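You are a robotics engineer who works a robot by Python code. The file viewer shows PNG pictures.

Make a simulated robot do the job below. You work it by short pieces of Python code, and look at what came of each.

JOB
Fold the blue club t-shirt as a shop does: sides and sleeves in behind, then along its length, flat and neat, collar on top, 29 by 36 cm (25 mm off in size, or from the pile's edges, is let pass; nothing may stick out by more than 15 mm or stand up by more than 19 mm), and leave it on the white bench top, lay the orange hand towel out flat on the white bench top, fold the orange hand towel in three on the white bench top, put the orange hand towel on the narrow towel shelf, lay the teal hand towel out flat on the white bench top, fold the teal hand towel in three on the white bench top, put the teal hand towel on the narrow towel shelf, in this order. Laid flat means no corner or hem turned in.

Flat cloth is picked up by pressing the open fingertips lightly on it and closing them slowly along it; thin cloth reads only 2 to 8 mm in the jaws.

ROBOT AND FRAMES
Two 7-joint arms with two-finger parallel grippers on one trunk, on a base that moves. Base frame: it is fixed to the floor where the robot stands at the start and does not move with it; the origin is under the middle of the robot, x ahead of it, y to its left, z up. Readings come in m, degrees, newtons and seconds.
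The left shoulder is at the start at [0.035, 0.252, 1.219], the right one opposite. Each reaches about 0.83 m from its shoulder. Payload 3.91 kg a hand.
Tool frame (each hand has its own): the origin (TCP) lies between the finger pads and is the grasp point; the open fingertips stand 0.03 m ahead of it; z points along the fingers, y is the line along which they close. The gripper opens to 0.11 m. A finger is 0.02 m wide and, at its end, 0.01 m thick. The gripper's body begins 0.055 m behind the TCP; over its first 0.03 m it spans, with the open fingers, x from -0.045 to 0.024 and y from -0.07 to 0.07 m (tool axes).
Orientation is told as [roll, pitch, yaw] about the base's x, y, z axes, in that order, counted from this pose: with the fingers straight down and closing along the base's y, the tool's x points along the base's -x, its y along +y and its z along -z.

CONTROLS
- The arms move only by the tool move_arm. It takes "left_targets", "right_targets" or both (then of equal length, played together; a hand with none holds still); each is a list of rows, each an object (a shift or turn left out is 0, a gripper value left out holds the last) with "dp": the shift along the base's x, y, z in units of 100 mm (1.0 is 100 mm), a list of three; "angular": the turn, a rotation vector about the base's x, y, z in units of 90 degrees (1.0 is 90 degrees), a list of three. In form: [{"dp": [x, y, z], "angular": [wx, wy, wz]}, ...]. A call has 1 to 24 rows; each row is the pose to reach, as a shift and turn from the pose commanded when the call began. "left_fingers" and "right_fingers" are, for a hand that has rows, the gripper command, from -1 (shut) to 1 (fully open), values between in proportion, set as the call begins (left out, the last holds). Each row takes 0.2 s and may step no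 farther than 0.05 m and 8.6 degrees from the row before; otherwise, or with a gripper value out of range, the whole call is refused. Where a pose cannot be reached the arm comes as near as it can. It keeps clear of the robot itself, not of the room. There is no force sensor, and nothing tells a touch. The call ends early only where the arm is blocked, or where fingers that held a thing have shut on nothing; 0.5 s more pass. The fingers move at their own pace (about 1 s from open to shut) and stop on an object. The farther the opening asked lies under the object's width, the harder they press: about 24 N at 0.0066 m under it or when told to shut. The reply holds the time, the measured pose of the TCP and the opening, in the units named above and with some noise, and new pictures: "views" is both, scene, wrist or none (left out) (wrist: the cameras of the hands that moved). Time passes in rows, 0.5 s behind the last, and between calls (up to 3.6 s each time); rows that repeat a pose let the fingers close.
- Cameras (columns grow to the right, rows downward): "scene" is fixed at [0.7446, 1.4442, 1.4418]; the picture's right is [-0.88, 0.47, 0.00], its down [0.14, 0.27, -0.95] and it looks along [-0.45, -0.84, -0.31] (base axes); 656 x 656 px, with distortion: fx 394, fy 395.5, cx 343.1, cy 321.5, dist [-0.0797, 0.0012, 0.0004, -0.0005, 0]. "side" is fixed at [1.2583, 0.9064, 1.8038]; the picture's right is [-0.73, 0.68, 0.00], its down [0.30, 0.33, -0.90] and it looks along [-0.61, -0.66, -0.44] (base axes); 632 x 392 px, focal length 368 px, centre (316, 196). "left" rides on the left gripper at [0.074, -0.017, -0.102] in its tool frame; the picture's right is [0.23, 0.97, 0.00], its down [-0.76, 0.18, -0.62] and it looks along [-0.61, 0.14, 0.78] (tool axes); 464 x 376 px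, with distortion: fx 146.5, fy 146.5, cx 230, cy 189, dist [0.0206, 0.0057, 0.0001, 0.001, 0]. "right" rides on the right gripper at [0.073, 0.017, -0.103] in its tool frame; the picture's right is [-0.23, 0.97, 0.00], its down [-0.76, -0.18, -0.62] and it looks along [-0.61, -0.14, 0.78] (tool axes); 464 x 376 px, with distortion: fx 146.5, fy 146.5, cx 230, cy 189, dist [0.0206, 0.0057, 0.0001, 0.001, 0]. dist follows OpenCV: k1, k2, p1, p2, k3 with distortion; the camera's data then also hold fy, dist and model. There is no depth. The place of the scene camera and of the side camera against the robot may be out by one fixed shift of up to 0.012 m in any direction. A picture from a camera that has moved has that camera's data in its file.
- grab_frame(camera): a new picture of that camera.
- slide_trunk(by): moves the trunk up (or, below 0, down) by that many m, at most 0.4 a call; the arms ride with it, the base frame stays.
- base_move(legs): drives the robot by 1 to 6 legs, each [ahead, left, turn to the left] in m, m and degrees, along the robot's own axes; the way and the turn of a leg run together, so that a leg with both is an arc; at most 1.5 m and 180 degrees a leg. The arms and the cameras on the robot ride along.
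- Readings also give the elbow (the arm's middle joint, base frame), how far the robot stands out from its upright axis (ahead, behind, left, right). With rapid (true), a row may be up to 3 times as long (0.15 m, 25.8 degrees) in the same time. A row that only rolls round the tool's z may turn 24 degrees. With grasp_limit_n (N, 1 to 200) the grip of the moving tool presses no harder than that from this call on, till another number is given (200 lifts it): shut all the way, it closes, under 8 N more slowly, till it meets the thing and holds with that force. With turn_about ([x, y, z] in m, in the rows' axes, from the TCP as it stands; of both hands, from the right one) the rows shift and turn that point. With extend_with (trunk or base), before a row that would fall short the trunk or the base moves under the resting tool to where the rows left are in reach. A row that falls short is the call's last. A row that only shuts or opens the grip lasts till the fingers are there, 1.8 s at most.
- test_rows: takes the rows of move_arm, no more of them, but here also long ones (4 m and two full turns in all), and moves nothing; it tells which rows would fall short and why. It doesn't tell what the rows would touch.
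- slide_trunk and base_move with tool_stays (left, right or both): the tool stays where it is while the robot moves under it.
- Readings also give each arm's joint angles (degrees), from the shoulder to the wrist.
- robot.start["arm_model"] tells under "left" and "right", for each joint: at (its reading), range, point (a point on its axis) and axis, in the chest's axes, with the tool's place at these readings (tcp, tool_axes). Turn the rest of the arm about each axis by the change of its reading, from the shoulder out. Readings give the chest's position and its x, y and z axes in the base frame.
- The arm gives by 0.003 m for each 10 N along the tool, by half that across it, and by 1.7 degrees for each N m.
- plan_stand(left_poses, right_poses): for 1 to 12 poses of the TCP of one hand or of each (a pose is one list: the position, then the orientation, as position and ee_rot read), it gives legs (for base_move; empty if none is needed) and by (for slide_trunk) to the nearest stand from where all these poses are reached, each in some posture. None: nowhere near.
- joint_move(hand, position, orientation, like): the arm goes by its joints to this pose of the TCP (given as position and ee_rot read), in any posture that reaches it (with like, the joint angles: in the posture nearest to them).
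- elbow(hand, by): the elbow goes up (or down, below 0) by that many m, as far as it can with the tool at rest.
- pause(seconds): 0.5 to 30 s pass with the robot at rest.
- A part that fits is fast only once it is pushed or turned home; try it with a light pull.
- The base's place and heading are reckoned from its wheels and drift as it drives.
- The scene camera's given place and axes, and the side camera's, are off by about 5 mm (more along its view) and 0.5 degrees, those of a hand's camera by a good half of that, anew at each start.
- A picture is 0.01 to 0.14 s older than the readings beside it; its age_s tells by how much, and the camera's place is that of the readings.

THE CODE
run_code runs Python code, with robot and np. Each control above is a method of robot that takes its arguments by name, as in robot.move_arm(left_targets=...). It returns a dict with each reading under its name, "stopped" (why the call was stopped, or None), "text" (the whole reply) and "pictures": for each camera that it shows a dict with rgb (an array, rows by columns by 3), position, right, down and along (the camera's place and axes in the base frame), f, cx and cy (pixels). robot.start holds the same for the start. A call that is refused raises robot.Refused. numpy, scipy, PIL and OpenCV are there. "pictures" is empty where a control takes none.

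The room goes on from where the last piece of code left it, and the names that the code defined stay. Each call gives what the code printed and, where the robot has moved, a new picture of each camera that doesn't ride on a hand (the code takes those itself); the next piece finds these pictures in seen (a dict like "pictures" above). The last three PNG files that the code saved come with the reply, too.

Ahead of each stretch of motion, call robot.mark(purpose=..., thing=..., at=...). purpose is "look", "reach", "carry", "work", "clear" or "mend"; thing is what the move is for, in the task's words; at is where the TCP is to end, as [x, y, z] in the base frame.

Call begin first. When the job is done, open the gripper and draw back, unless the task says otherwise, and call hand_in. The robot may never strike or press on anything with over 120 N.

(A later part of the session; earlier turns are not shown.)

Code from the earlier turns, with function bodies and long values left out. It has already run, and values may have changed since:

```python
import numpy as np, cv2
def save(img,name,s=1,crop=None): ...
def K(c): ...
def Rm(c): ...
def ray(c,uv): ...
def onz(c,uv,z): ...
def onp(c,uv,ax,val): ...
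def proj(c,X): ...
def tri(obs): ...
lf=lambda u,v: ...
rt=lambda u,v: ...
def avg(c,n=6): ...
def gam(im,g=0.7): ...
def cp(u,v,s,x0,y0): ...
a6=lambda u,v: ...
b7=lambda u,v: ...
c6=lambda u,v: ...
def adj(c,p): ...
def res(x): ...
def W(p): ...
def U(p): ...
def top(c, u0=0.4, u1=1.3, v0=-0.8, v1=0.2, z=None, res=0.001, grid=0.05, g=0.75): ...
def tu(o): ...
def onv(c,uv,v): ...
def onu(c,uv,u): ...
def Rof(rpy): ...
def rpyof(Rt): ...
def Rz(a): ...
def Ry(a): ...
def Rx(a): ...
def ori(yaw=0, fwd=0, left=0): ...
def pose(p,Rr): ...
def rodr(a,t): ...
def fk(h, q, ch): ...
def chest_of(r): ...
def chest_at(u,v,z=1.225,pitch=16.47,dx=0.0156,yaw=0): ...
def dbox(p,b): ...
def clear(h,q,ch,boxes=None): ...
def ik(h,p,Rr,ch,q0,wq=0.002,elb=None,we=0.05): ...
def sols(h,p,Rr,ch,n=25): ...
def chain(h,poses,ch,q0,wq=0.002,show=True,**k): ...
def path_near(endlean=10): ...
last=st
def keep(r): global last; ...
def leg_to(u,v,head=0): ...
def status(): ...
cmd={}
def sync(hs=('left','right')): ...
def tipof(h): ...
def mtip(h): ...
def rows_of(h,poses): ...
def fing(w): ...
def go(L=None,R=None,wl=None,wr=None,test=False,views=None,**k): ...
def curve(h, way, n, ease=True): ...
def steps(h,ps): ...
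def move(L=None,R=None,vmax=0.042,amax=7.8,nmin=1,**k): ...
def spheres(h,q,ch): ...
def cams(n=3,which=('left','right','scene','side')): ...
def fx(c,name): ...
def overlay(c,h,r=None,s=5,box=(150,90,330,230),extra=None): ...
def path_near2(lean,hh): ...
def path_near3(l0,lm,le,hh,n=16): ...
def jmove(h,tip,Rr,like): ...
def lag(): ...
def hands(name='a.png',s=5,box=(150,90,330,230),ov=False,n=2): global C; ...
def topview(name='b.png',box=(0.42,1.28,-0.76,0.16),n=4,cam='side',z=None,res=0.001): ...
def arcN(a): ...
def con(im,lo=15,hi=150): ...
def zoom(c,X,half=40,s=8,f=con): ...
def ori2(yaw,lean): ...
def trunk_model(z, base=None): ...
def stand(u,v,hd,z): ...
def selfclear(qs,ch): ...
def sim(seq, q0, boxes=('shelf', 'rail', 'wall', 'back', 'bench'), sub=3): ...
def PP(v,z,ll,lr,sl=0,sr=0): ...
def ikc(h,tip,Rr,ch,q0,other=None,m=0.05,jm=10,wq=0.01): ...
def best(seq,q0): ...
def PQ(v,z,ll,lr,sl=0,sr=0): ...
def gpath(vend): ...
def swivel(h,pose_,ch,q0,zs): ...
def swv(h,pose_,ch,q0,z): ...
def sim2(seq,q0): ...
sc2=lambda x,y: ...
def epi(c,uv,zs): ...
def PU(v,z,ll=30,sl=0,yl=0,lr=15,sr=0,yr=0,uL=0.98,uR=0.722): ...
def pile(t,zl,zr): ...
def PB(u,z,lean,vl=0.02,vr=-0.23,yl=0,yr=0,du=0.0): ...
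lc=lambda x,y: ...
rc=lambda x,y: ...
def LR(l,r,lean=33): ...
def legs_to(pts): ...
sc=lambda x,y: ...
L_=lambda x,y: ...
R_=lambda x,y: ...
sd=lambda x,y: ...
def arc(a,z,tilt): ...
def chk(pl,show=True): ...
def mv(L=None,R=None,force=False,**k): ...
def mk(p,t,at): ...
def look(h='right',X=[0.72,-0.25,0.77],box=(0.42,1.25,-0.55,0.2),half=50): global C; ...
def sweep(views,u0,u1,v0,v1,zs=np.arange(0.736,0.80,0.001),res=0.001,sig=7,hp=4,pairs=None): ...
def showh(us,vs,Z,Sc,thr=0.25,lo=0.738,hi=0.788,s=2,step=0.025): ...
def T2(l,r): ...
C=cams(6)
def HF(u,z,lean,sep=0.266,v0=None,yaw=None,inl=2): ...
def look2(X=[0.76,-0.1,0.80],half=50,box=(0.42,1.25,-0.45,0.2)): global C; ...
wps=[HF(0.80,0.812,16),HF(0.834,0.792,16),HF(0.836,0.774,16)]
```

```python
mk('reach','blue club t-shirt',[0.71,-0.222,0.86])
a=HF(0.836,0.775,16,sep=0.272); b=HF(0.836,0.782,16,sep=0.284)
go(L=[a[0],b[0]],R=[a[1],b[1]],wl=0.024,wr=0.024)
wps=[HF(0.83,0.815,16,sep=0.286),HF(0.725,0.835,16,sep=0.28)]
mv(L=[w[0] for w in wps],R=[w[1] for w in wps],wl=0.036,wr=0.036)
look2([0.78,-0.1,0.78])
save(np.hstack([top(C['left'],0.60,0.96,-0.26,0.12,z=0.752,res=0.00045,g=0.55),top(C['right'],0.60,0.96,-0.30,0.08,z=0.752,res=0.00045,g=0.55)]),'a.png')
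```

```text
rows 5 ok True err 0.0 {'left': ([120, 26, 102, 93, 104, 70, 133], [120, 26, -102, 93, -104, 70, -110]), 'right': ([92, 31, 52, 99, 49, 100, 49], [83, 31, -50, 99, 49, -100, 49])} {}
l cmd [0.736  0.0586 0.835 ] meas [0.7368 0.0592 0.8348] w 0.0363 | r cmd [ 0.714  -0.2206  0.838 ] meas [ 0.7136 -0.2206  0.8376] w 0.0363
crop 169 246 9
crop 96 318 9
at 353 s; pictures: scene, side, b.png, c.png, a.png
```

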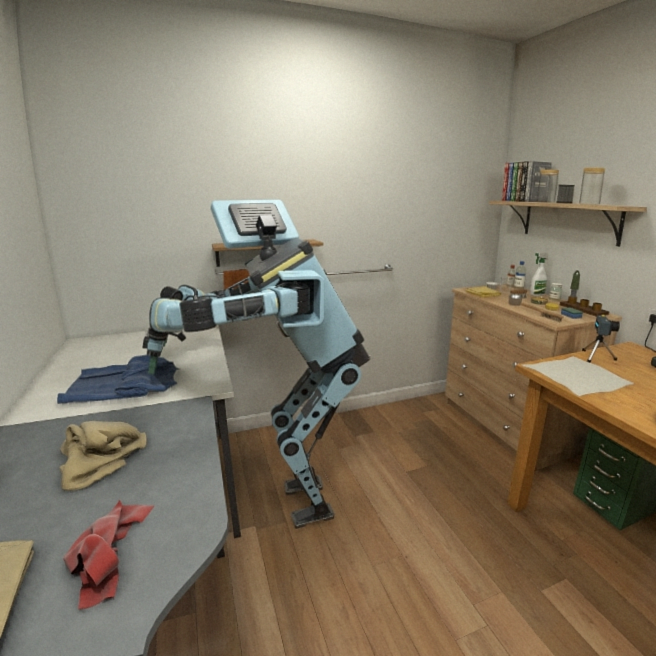

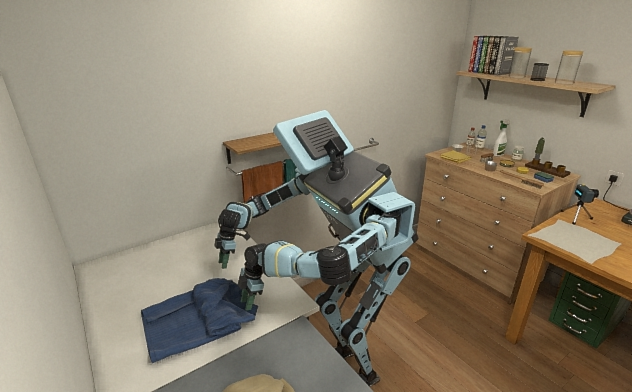

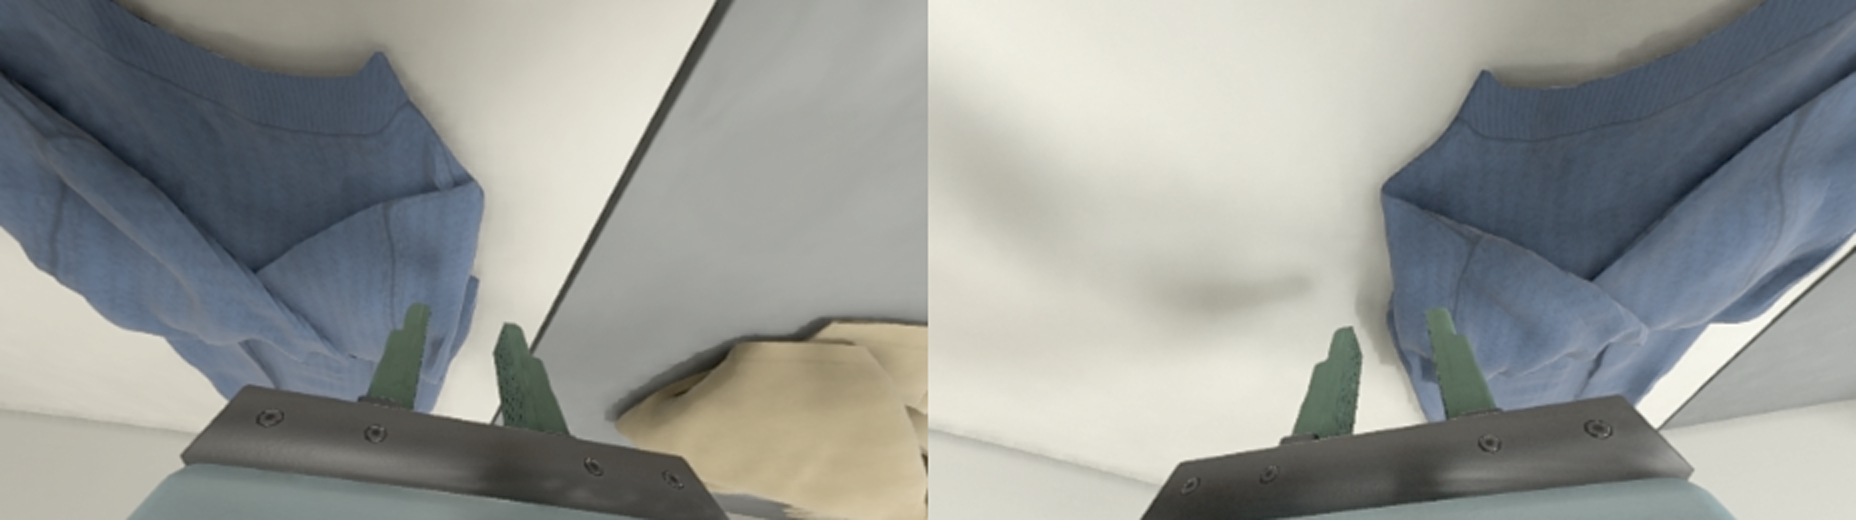

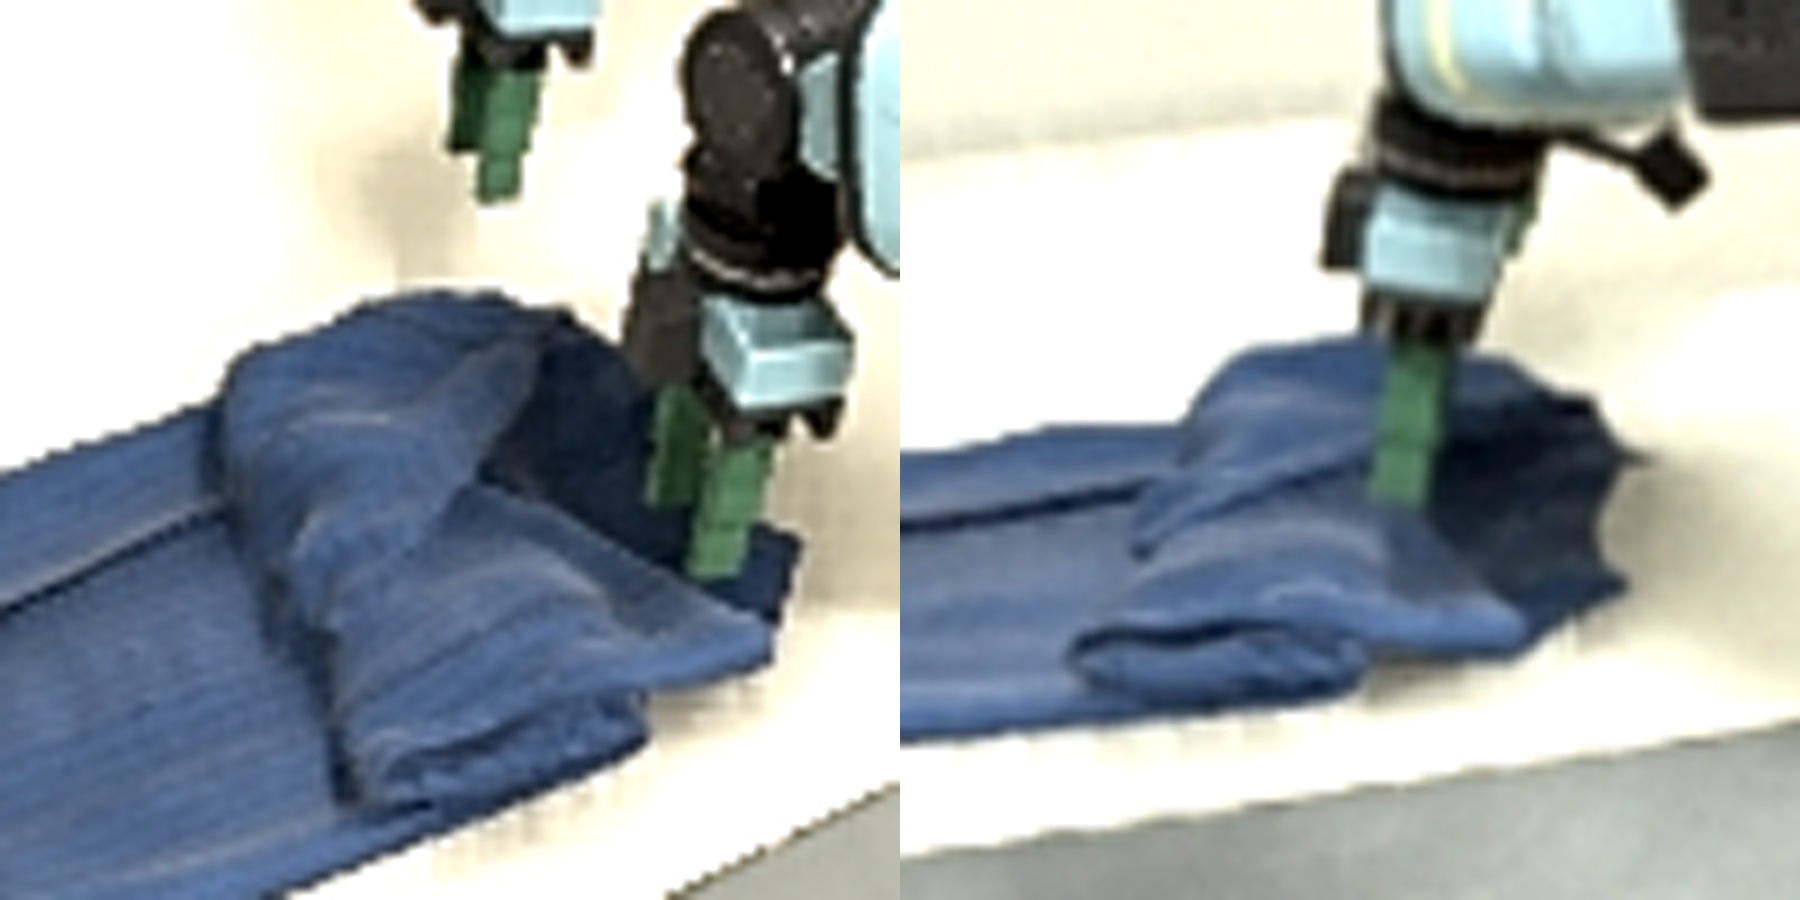

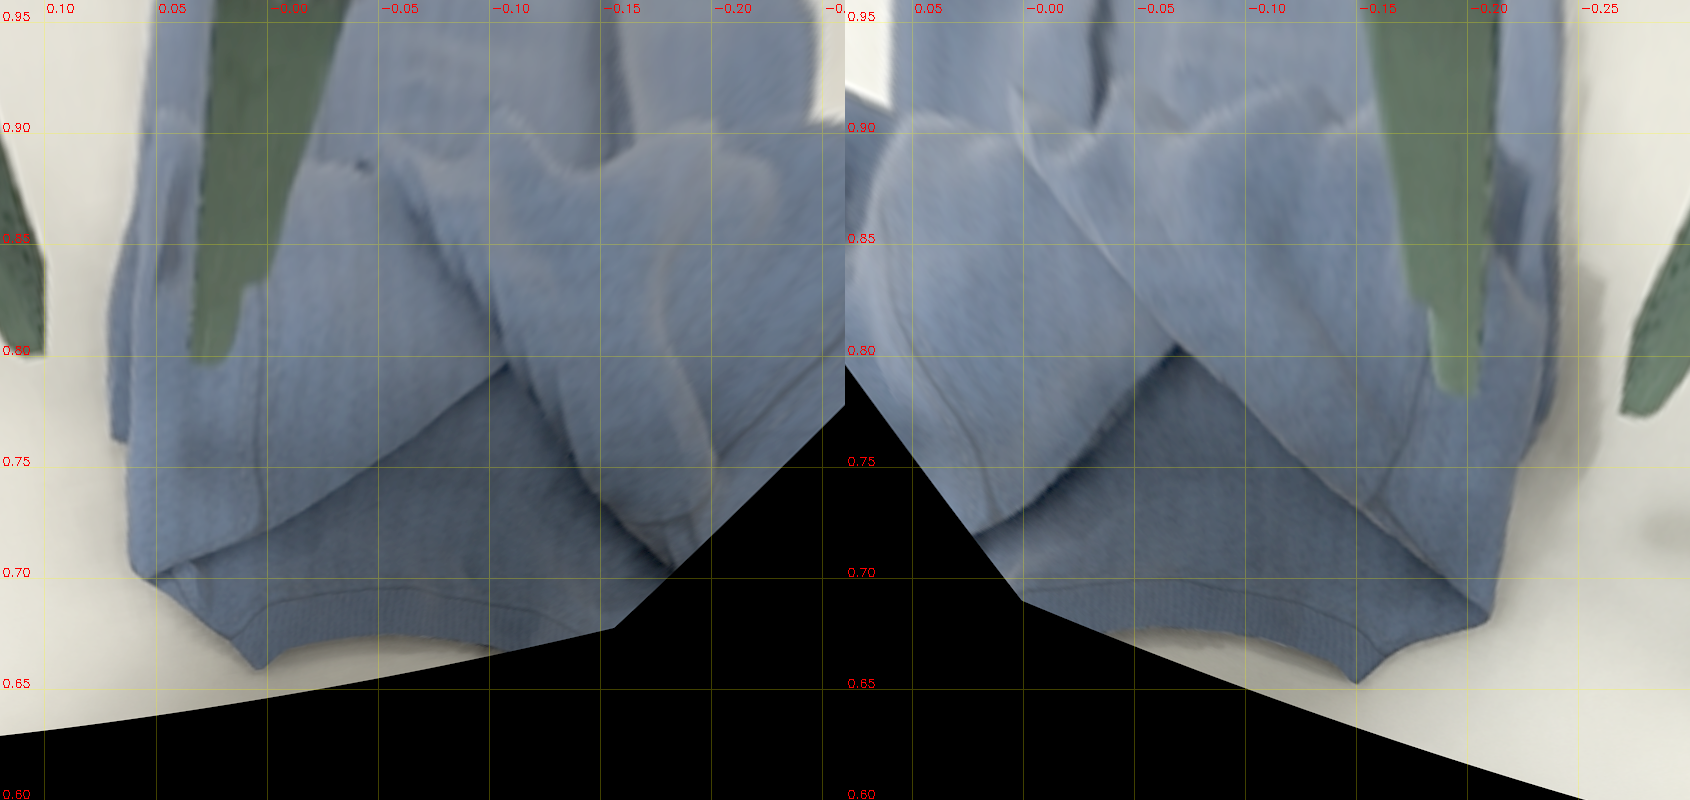

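```python
for nm,a,b in [('Ltip',(380,53),(797,540)),('Lsh',(483,189),(770,640))]:
    print(nm,tu([(C['left'],cp(a[0],a[1],2,0,0)),(C['side'],cp(b[0],b[1],9,169,246))]))
print('Rsh',tu([(C['right'],cp(1382-928,189,2,0,0)),(C['side'],cp(570,312,9,169,246))]))
for z in (0.742,0.752):
    print(z,[U(np.ravel(onz(C['left'],cp(x,y,2,0,0),z))).round(3) for x,y in [(380,53),(410,100),(445,148),(483,189)]],[U(np.ravel(onz(C['right'],cp(x-928,y,2,0,0),z))).round(3) for x,y in [(1484,70),(1457,122),(1425,158),(1382,189)]])
def S2(u,z,lean,vc,yl=48,yr=-58,du=0.005,sep=0.204):
    return ([u+du,vc+sep/2,z],ori(yl,lean,0)),([u-du,vc-sep/2,z+0.003],ori(yr,lean,0))
q0={h:last[h+'_joint angles'] for h in('left','right')}
N=(0.14,0.0,-3.6,1.119); M=(0.26,-0.135,0,1.119); F=(0.35,-0.175,3,1.119)
seq=[(N,(tipof('left'),cmd['left'][1]),(tipof('right'),cmd['right'][1])),(N,*S2(0.685,0.78,8,-0.075)),(N,*S2(0.685,0.738,6,-0.075)),(N,*S2(0.72,0.81,16,-0.078)),(N,*S2(0.79,0.875,24,-0.082)),(N,*S2(0.79,0.875,24,-0.082),{'right':1.07}),(M,*S2(0.79,0.875,24,-0.082)),(F,*S2(0.79,0.875,24,-0.082)),(F,*S2(0.885,0.93,24,-0.09)),(F,*S2(0.98,0.885,20,-0.097)),(F,*S2(1.05,0.81,20,-0.102)),(F,*S2(1.085,0.765,24,-0.105))]
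q=sim2(seq,q0)
```

```text
Ltip (array([0.6626, 0.0003, 0.7458]), [0.003, 0.003])
Lsh (array([0.7038, 0.0585, 0.7562]), [0.0032, 0.0032])
Rsh (array([ 0.6841, -0.2091,  0.7455]), [0.0004, 0.0004])
0.742 [array([0.661, 0.001, 0.742]), array([0.674, 0.015, 0.742]), array([0.69 , 0.035, 0.742]), array([0.707, 0.061, 0.742])] [array([ 0.655, -0.147,  0.742]), array([ 0.67 , -0.161,  0.742]), array([ 0.679, -0.181,  0.742]), array([ 0.686, -0.209,  0.742])]
0.752 [array([0.659, 0.004, 0.752]), array([0.672, 0.017, 0.752]), array([0.687, 0.036, 0.752]), array([0.703, 0.06 , 0.752])] [array([ 0.653, -0.149,  0.752]), array([ 0.667, -0.163,  0.752]), array([ 0.676, -0.182,  0.752]), array([ 0.682, -0.209,  0.752])]
(0.14, 0.0, -3.6, 1.119) [0.736 0.059 0.835] {}
       l [ 120   25 -103   91 -103   69 -111] e0.000 [0.54 0.34 1.11] r [ 83  30 -50  97  49 -99  49] e0.000 [ 0.44 -0.42  0.95]
(0.14, 0.0, -3.6, 1.119) [0.69  0.027 0.78 ] {'arms': 0.029}
       l [ 113   19 -102   88 -103   74  -56] e0.000 [0.55 0.31 1.07] r [  73   19  -43   95   40 -108   99] e0.000 [ 0.42 -0.36  0.9 ]
(0.14, 0.0, -3.6, 1.119) [0.69  0.027 0.738] {'arms': 0.029}
       l [ 109   17 -103   83 -103   72  -58] e0.000 [0.55 0.3  1.05] r [  71   19  -45   90   38 -103   98] e0.000 [ 0.42 -0.36  0.89]
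(0.14, 0.0, -3.6, 1.119) [0.725 0.024 0.81 ] {'arms': 0.029}
       l [ 116   18 -102   88 -108   73  -54] e0.000 [0.55 0.3  1.09] r [  76   20  -43   95   36 -104   98] e0.000 [ 0.43 -0.36  0.91]
(0.14, 0.0, -3.6, 1.119) [0.795 0.02  0.875] {'arms': 0.029}
       l [ 121   15 -100   78 -109   73  -61] e0.000 [0.55 0.29 1.12] r [ 85  17 -42  85  35 -99  94] e0.000 [ 0.47 -0.35  0.95]
(0.14, 0.0, -3.6, 1.119) [0.795 0.02  0.875] {'arms': 0.029}
       l [ 121   15 -100   78 -109   73  -61] e0.000 [0.55 0.29 1.12] r [110  29 -83  85  63 -78 112] e0.000 [ 0.48 -0.41  1.07]
(0.26, -0.135, 0, 1.119) [0.795 0.02  0.875] {'arms': 0.029}
       l [ 123   39 -102  115 -114   75  -51] e0.000 [0.6  0.31 1.13] r [109  23 -85 109  58 -92 142] e0.000 [ 0.64 -0.49  1.06]
(0.35, -0.175, 3, 1.119) [0.795 0.02  0.875] {'arms': 0.029}
       l [ 124   47 -103  133 -118   79  -45] e0.000 [0.64 0.32 1.13] r [ 107   19  -86  123   58 -102  160] e0.000 [ 0.75 -0.49  1.05]
(0.35, -0.175, 3, 1.119) [0.89  0.012 0.93 ] {'arms': 0.029}
       l [ 128   40  -99  113 -107   77  -60] e0.000 [0.66 0.29 1.15] r [113  20 -80 107  64 -98 143] e0.000 [ 0.75 -0.5   1.09]
(0.35, -0.175, 3, 1.119) [0.985 0.005 0.885] {'arms': 0.029}
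       l [ 122   29  -99   85 -103   72  -76] e0.000 [0.7  0.23 1.13] r [111  16 -82  82  64 -87 126] e0.000 [ 0.76 -0.47  1.07]
(0.35, -0.175, 3, 1.119) [1.055 0.    0.81 ] {'arms': 0.029}
       l [ 113   17  -99   58 -102   63  -89] e0.000 [0.72 0.16 1.08] r [106   9 -84  57  61 -75 112] e0.000 [ 0.76 -0.43  1.04]
(0.35, -0.175, 3, 1.119) [ 1.09  -0.003  0.765] {'arms': 0.029}
       l [ 108    9  -99   41 -103   55  -96] e0.000 [0.73 0.12 1.04] r [103   3 -85  43  59 -64 107] e0.000 [ 0.75 -0.39  1.02]
at 353 s; pictures: none, as the robot has not moved
```

```python
RL=ori(45,1,-6); RR=ori(-55,3,5)
mk('reach','blue club t-shirt',[0.675,-0.176,0.771])
r=keep(robot.elbow(hand='right',by=0.10)); status()
mv(L=[([0.692,0.034,0.785],RL),([0.6856,0.028,0.7375],RL)],R=[([0.682,-0.182,0.788],RR),([0.6767,-0.174,0.7405],RR)],wl=0.032,wr=0.032,vmax=0.03); lag()
hands('a.png',s=5,box=(140,70,320,220))
```

```text
t 354.9 base [ 0.1407 -0.0018] -3.6 chest [ 0.1948 -0.0023  1.1201] pitch 29.0
left tip [0.7365 0.0588 0.8346] rpy [ -2.1 -16.   -3.9] w 0.0363 [ 121.   25. -103.   93. -104.   70. -109.] elb [0.55 0.34 1.11] ('back', 0.493)
right tip [ 0.7138 -0.2202  0.8381] rpy [  2.1 -15.9  -5. ] w 0.0363 [107.  39. -84.  99.  67. -80.  61.] elb [ 0.45 -0.46  1.05] ('shelf', 0.076)
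rows 10 ok True err 0.0 {'left': ([121, 25, 103, 92, 103, 73, 106], [109, 20, -102, 83, -97, 68, -66]), 'right': ([106, 39, 83, 98, 74, 85, 109], [95, 32, -81, 90, 70, -80, 108])} {}
l cmd [0.6856 0.028  0.7375] meas [0.6858 0.0283 0.7406] w 0.0326 | r cmd [ 0.6767 -0.174   0.7405] meas [ 0.6767 -0.1739  0.7439] w 0.0322
at 357 s; pictures: scene, side, a.png
```

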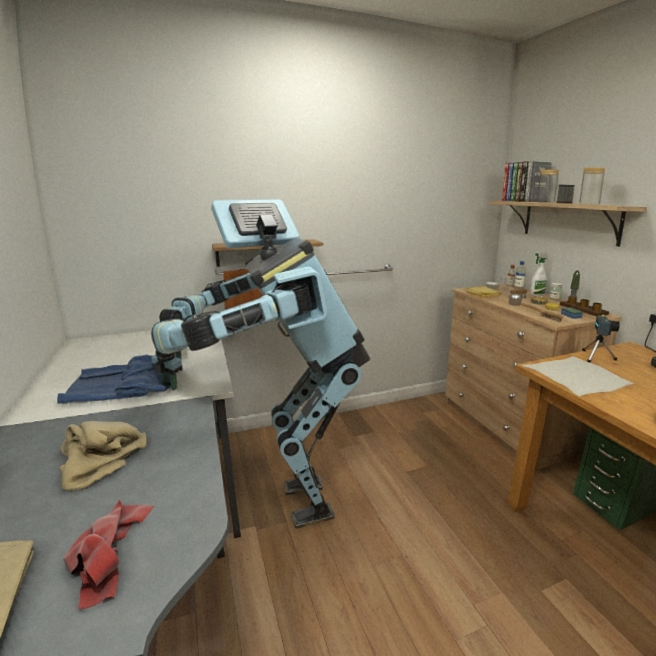

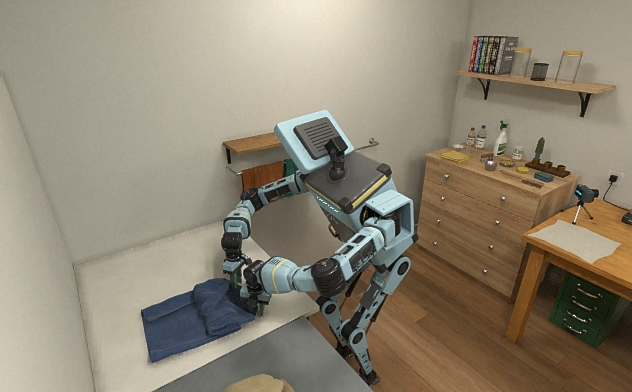

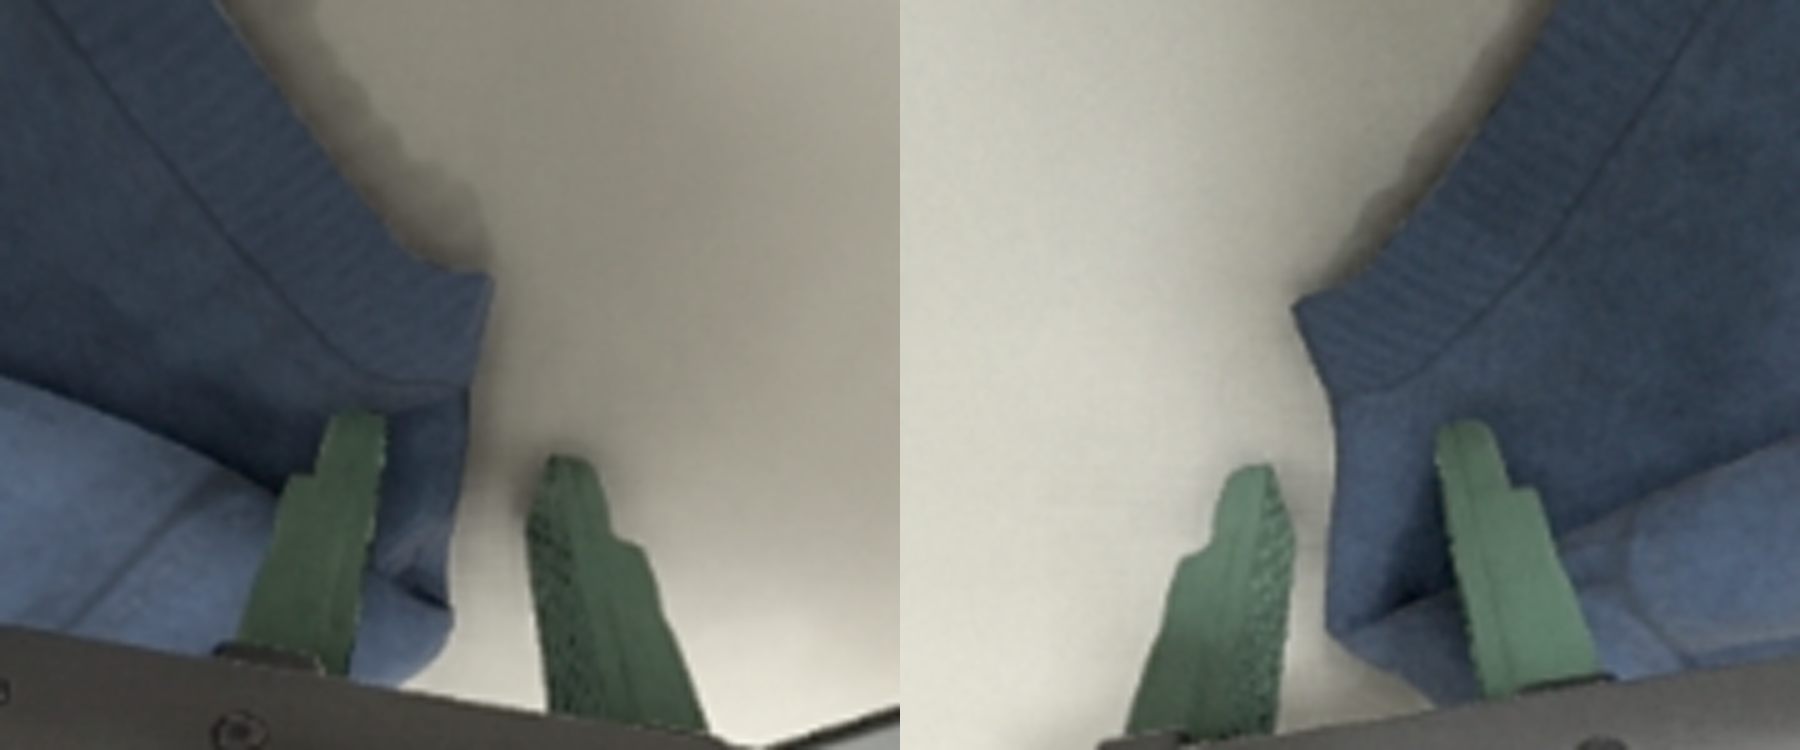

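```python
nl=np.array([0.707,-0.707,0]); nr=np.array([0.819,0.574,0]); pl0=np.array([0.6856,0.028,0.738]); pr0=np.array([0.6767,-0.174,0.741])
for w,s in((0.021,0.005),(0.012,0.009),(0,0.0125)):
    go(L=[(pl0+nl*s,RL)]*2,R=[(pr0+nr*s,RR)]*2,wl=w,wr=w)
lag()
C=cams(2,('left','right')); im1=np.hstack([gam(C[h]['rgb'][70:220,140:320],0.6) for h in('left','right')])
pl1=tipof('left').copy(); pr1=tipof('right').copy(); print(pl1,pr1)
def S3(u,z,lean,vc,yl=42,yr=-48,du=0.004,sep=0.188,inl=6):
    return ([u+du,vc+sep/2,z],ori(yl,lean,-inl)),([u-du,vc-sep/2,z+0.003],ori(yr,lean,inl))
mk('work','blue club t-shirt',[0.775,-0.18,0.885])
wps=[S3(0.70,0.775,6,-0.075),S3(0.735,0.825,14,-0.078),S3(0.785,0.865,22,-0.082)]
mv(L=[w[0] for w in wps],R=[w[1] for w in wps],vmax=0.028)
look2([0.82,-0.1,0.80]); save(im1,'a.png',5)
```

```text
l cmd [0.6944 0.0192 0.738 ] meas [0.6949 0.0188 0.7402] w 0.0030 | r cmd [ 0.6869 -0.1668  0.741 ] meas [ 0.6868 -0.166   0.7435] w 0.0037
[0.6944 0.0192 0.738 ] [ 0.6869 -0.1668  0.741 ]
rows 7 ok True err 0.0 {'left': ([120, 20, 101, 87, 106, 69, 67], [120, 18, -99, 81, -106, 68, -65]), 'right': ([106, 32, 80, 91, 71, 81, 105], [106, 30, -77, 86, 65, -77, 101])} {'arms': 0.047}
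l cmd [0.789 0.012 0.865] meas [0.7897 0.0124 0.8647] w 0.0030 | r cmd [ 0.781 -0.176  0.868] meas [ 0.7807 -0.1753  0.8678] w 0.0019
crop 159 246 9
crop 84 315 9
at 362 s; pictures: scene, side, b.png, c.png, a.png
```

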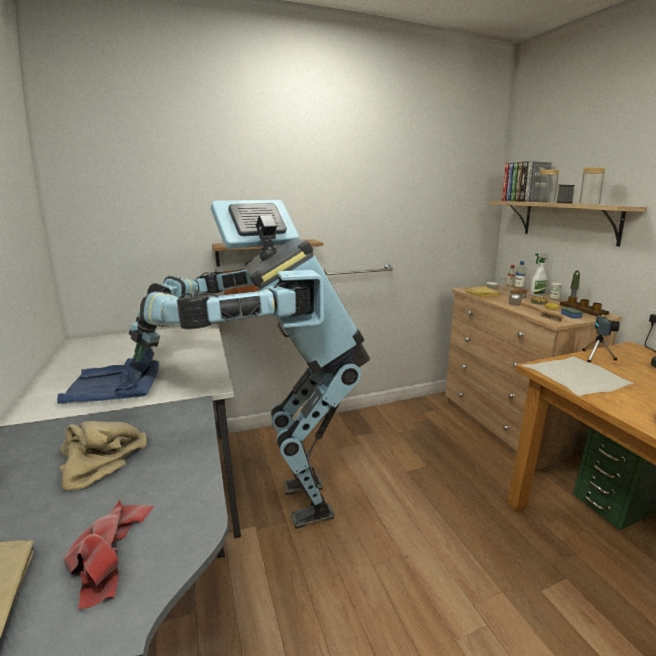

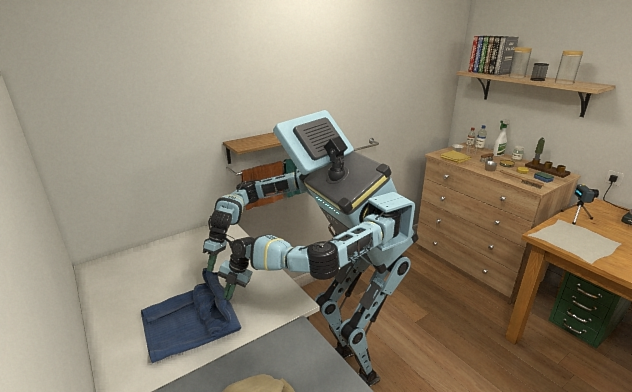

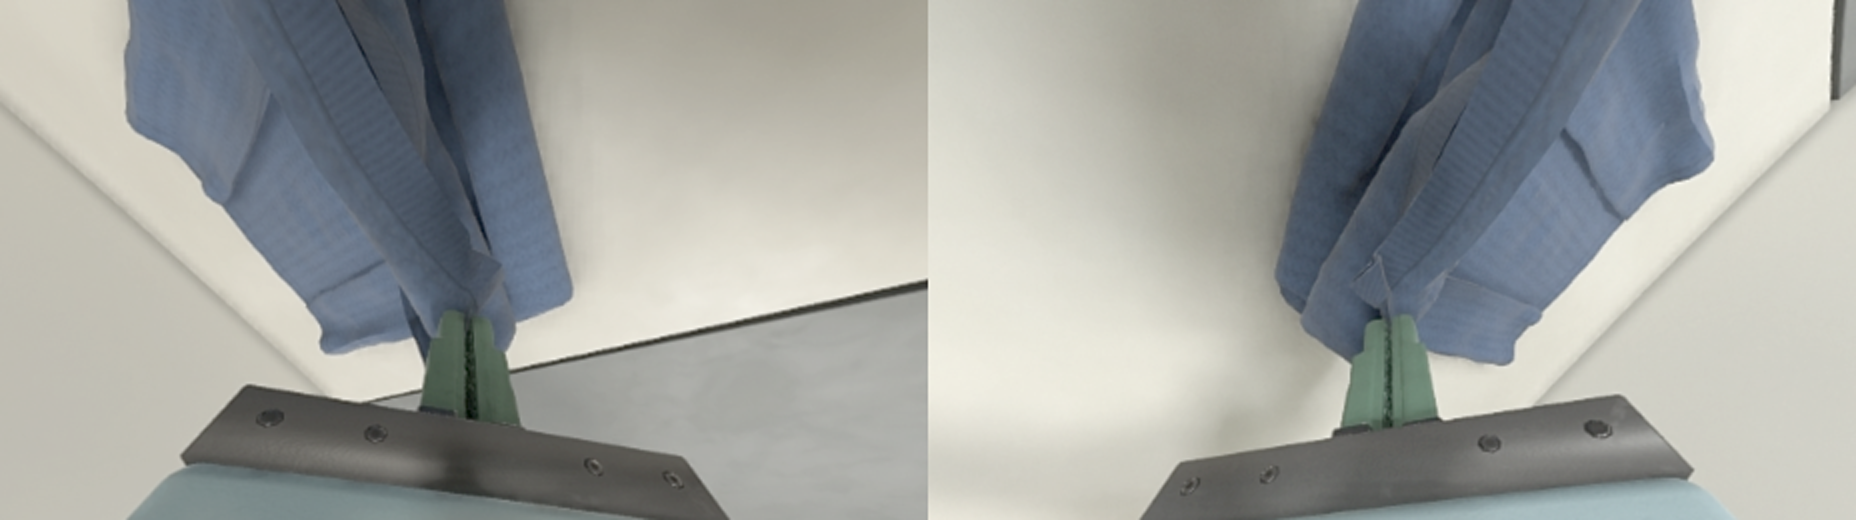

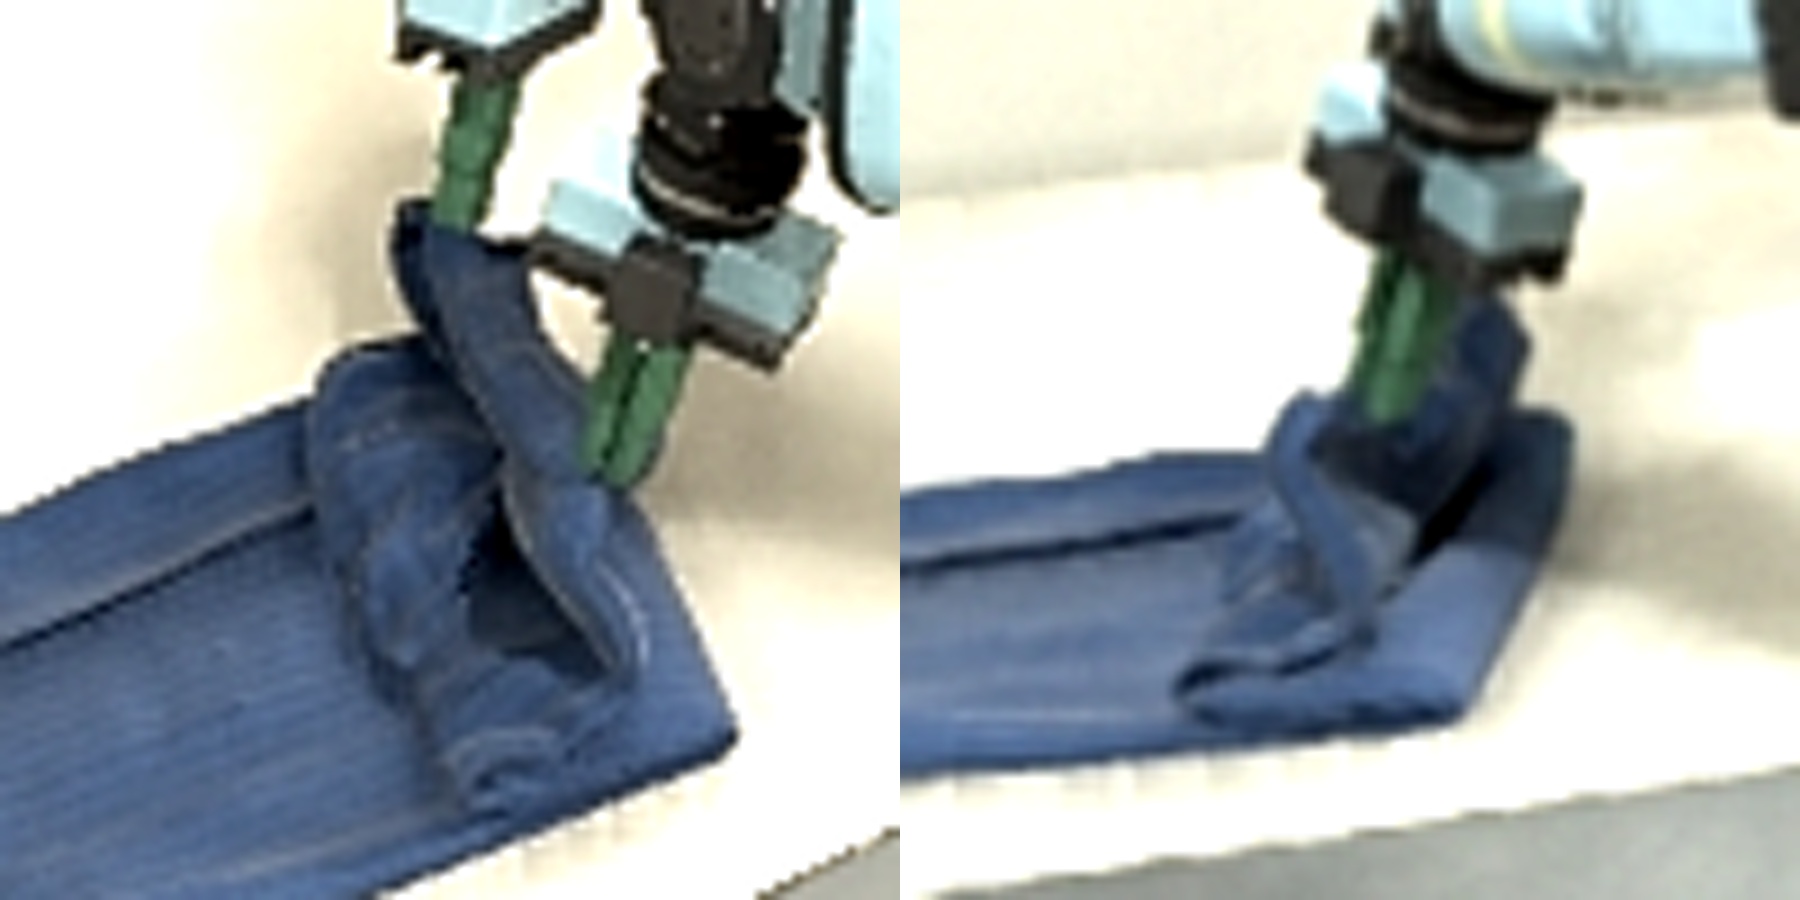

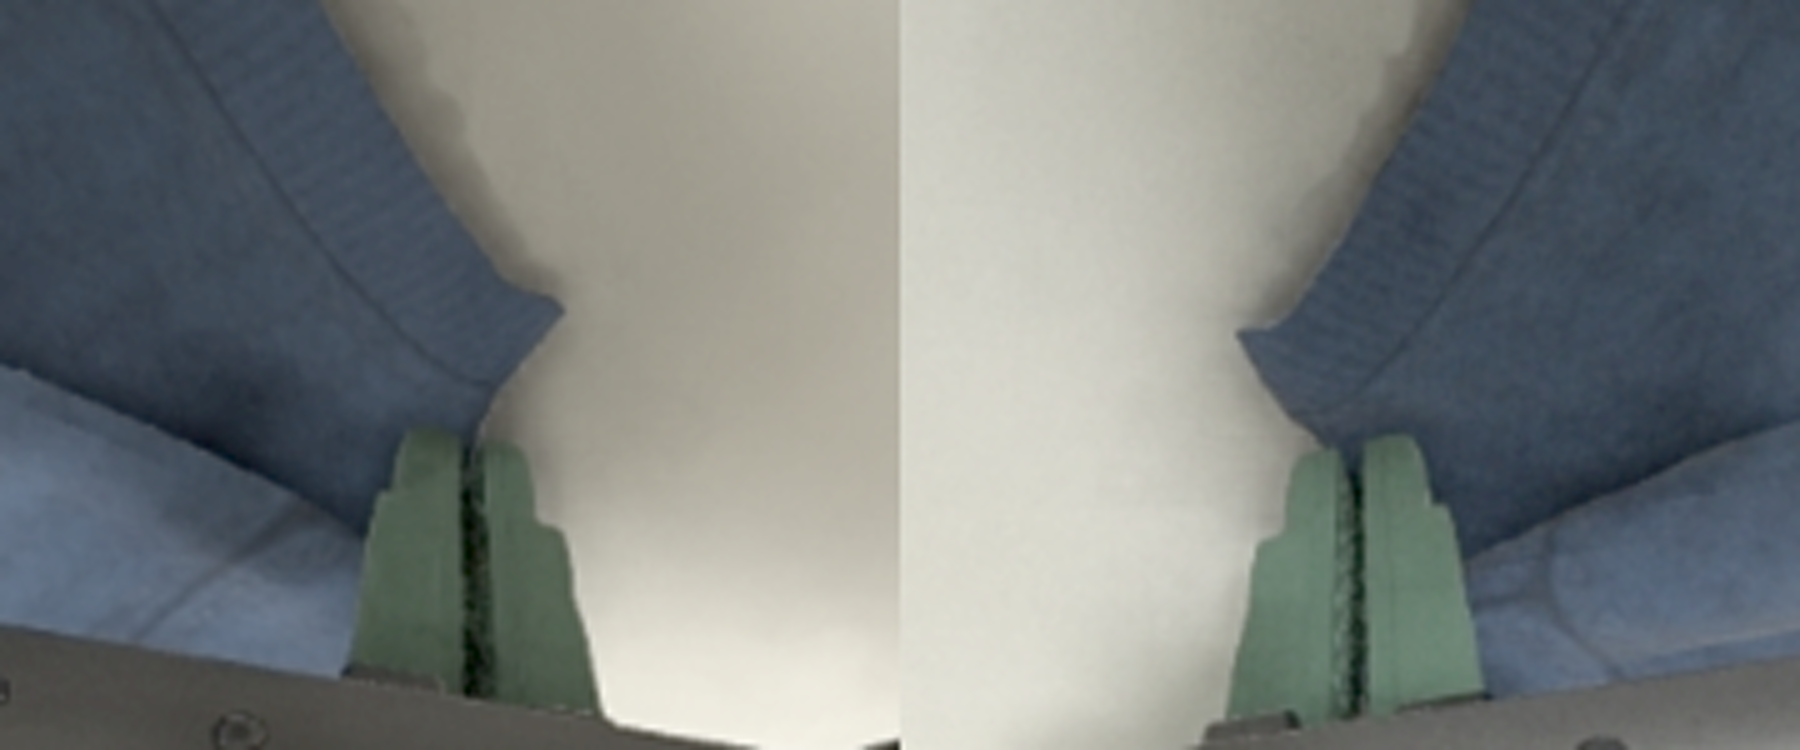

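```python
save(np.hstack([top(C['left'],0.70,1.14,-0.28,0.12,z=0.748,res=0.0005,g=0.55),top(C['right'],0.70,1.14,-0.28,0.12,z=0.748,res=0.0005,g=0.55)]),'a.png')
q0={h:last[h+'_joint angles'] for h in('left','right')}
P_=S3(0.785,0.865,22,-0.082)
q=sim2([(N,*P_),(M,*P_),(F,*P_)],q0)
lg=legs_to([(0.26,-0.135,0),(0.35,-0.175,3)]); print(lg)
Cb=C
r=keep(robot.base_move(legs=lg,tool_stays='both')); print(r['text'][:300]); status(); lag()
```

```text
(0.14, 0.0, -3.6, 1.119) [0.789 0.012 0.865] {}
       l [ 119   17  -99   79 -106   68  -67] e0.000 [0.55 0.3  1.11] r [105  29 -76  85  64 -77 100] e0.000 [ 0.48 -0.41  1.05]
(0.26, -0.135, 0, 1.119) [0.789 0.012 0.865] {}
       l [ 121   42 -101  116 -113   70  -57] e0.000 [0.59 0.32 1.12] r [103  24 -79 109  57 -90 131] e0.000 [ 0.63 -0.5   1.03]
(0.35, -0.175, 3, 1.119) [0.789 0.012 0.865] {}
       l [ 122   50 -103  133 -117   73  -51] e0.000 [0.63 0.33 1.12] r [ 101   21  -81  124   55 -100  149] e0.000 [ 0.74 -0.5   1.02]
[[0.12339633988674023, -0.12939476419241, 3.6000000000000005], [0.08893223983338977, -0.042347055550008464, 3.0]]
clock: 368.9
left_position: [0.7696, -0.0904, 0.8923]
left_ee_rot: [-19.6, -12.0, 37.3]
left_grip_width: 0.003
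left_joint angles: [123.4, 49.6, -103.7, 134.1, -117.2, 72.6, -49.9]
left_elbow: [0.6711, 0.24, 1.1201]
right_position: [0.7341, -0.2814, 0.8957]
right_ee_rot: [20.5, -9.8, -58.7]
right_gri
t 368.9 base [ 0.3466 -0.1709] 2.8 chest [ 0.3993 -0.1689  1.1188] pitch 29.1
left tip [0.786  0.0119 0.8647] rpy [-19.6 -12.   45.1] w 0.003 [ 123.   50. -104.  134. -117.   73.  -50.] elb [0.63 0.33 1.12] ('back', 0.433)
right tip [ 0.7767 -0.1763  0.868 ] rpy [ 20.5  -9.8 -50.9] w 0.0019 [ 102.   21.  -82.  125.   55. -100.  149.] elb [ 0.74 -0.5   1.02] ('shelf', 0.058)
l cmd [0.789 0.012 0.865] meas [0.786  0.0119 0.8647] w 0.0030 | r cmd [ 0.781 -0.176  0.868] meas [ 0.7767 -0.1763  0.868 ] w 0.0019
at 369 s; pictures: scene, side, a.png
```

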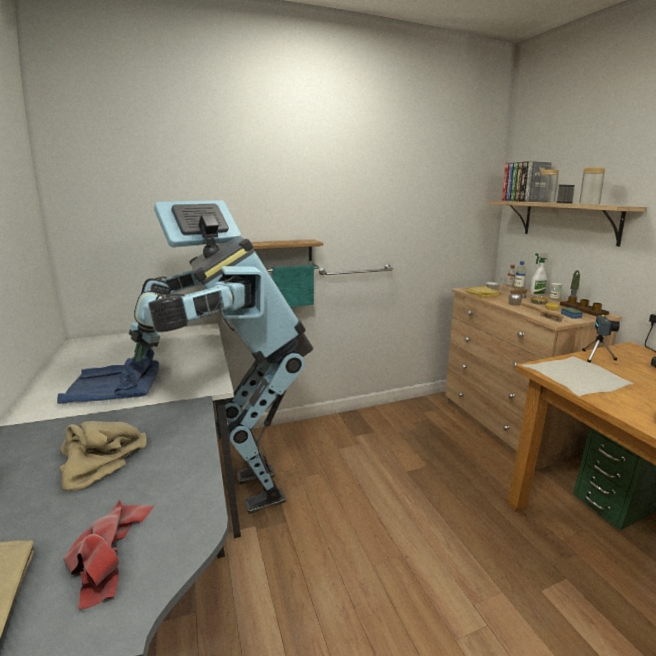

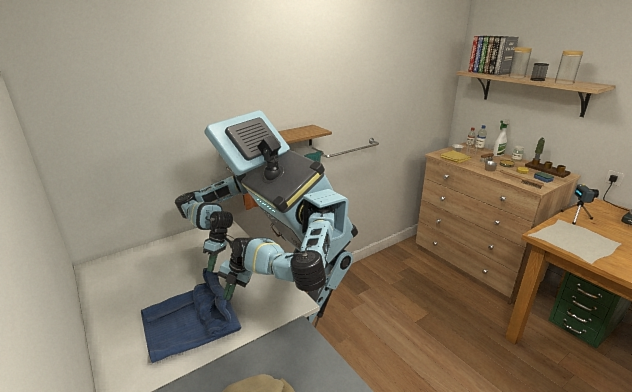

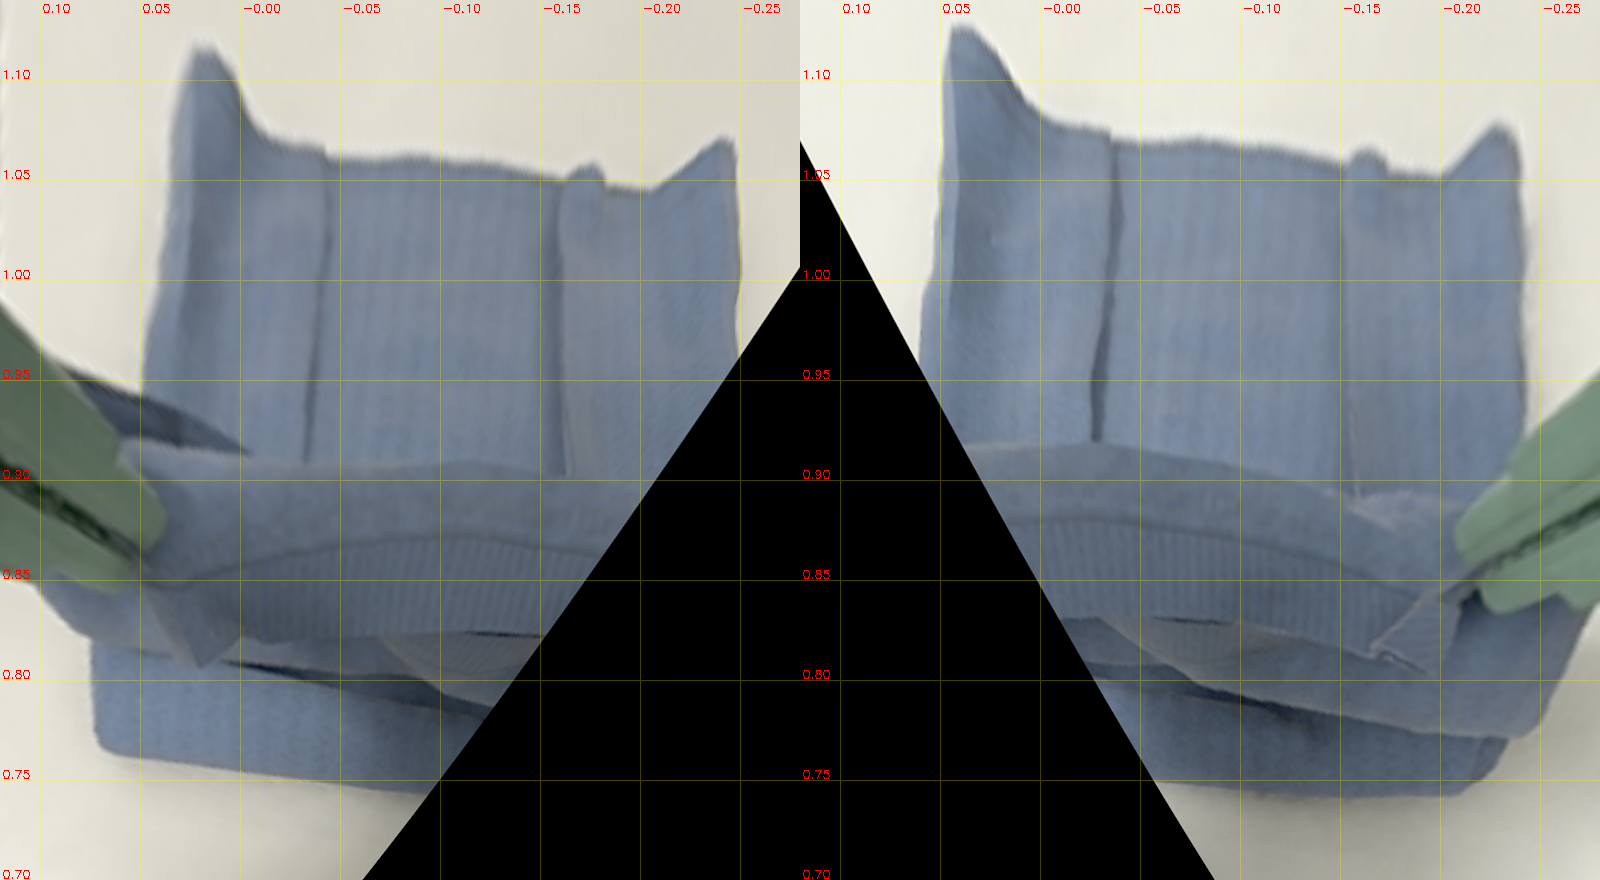

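```python
sync()
def S3(u,z,lean,vc,yl=42,yr=-48,du=0.007,sep=0.188,inl=6):
    return ([u+du,vc+sep/2,z],ori(yl,lean,-inl)),([u-du,vc-sep/2,z+0.003],ori(yr,lean,inl))
mk('work','blue club t-shirt',[1.04,-0.2,0.83])
wps=[S3(0.83,0.912,22,-0.085),S3(0.895,0.932,20,-0.09),S3(0.965,0.908,17,-0.095),S3(1.025,0.85,17,-0.10),S3(1.052,0.805,19,-0.102)]
mv(L=[w[0] for w in wps],R=[w[1] for w in wps],vmax=0.03)
look2([0.93,-0.1,0.78],half=60)
```

```text
rows 15 ok True err 0.0 {'left': ([129, 49, 102, 132, 114, 73, 98], [113, 17, -98, 55, -96, 60, -98]), 'right': ([110, 22, 80, 124, 66, 100, 148], [103, 10, -78, 58, 61, -73, 100])} {'rhead': 0.032, 'arms': 0.049}
l cmd [ 1.059 -0.008  0.805] meas [ 1.0588 -0.0081  0.8049] w 0.0030 | r cmd [ 1.045 -0.196  0.808] meas [ 1.0454 -0.1953  0.8077] w 0.0019
crop 122 252 7
crop 46 313 7
at 375 s; pictures: scene, side, a.png, b.png, c.png
```

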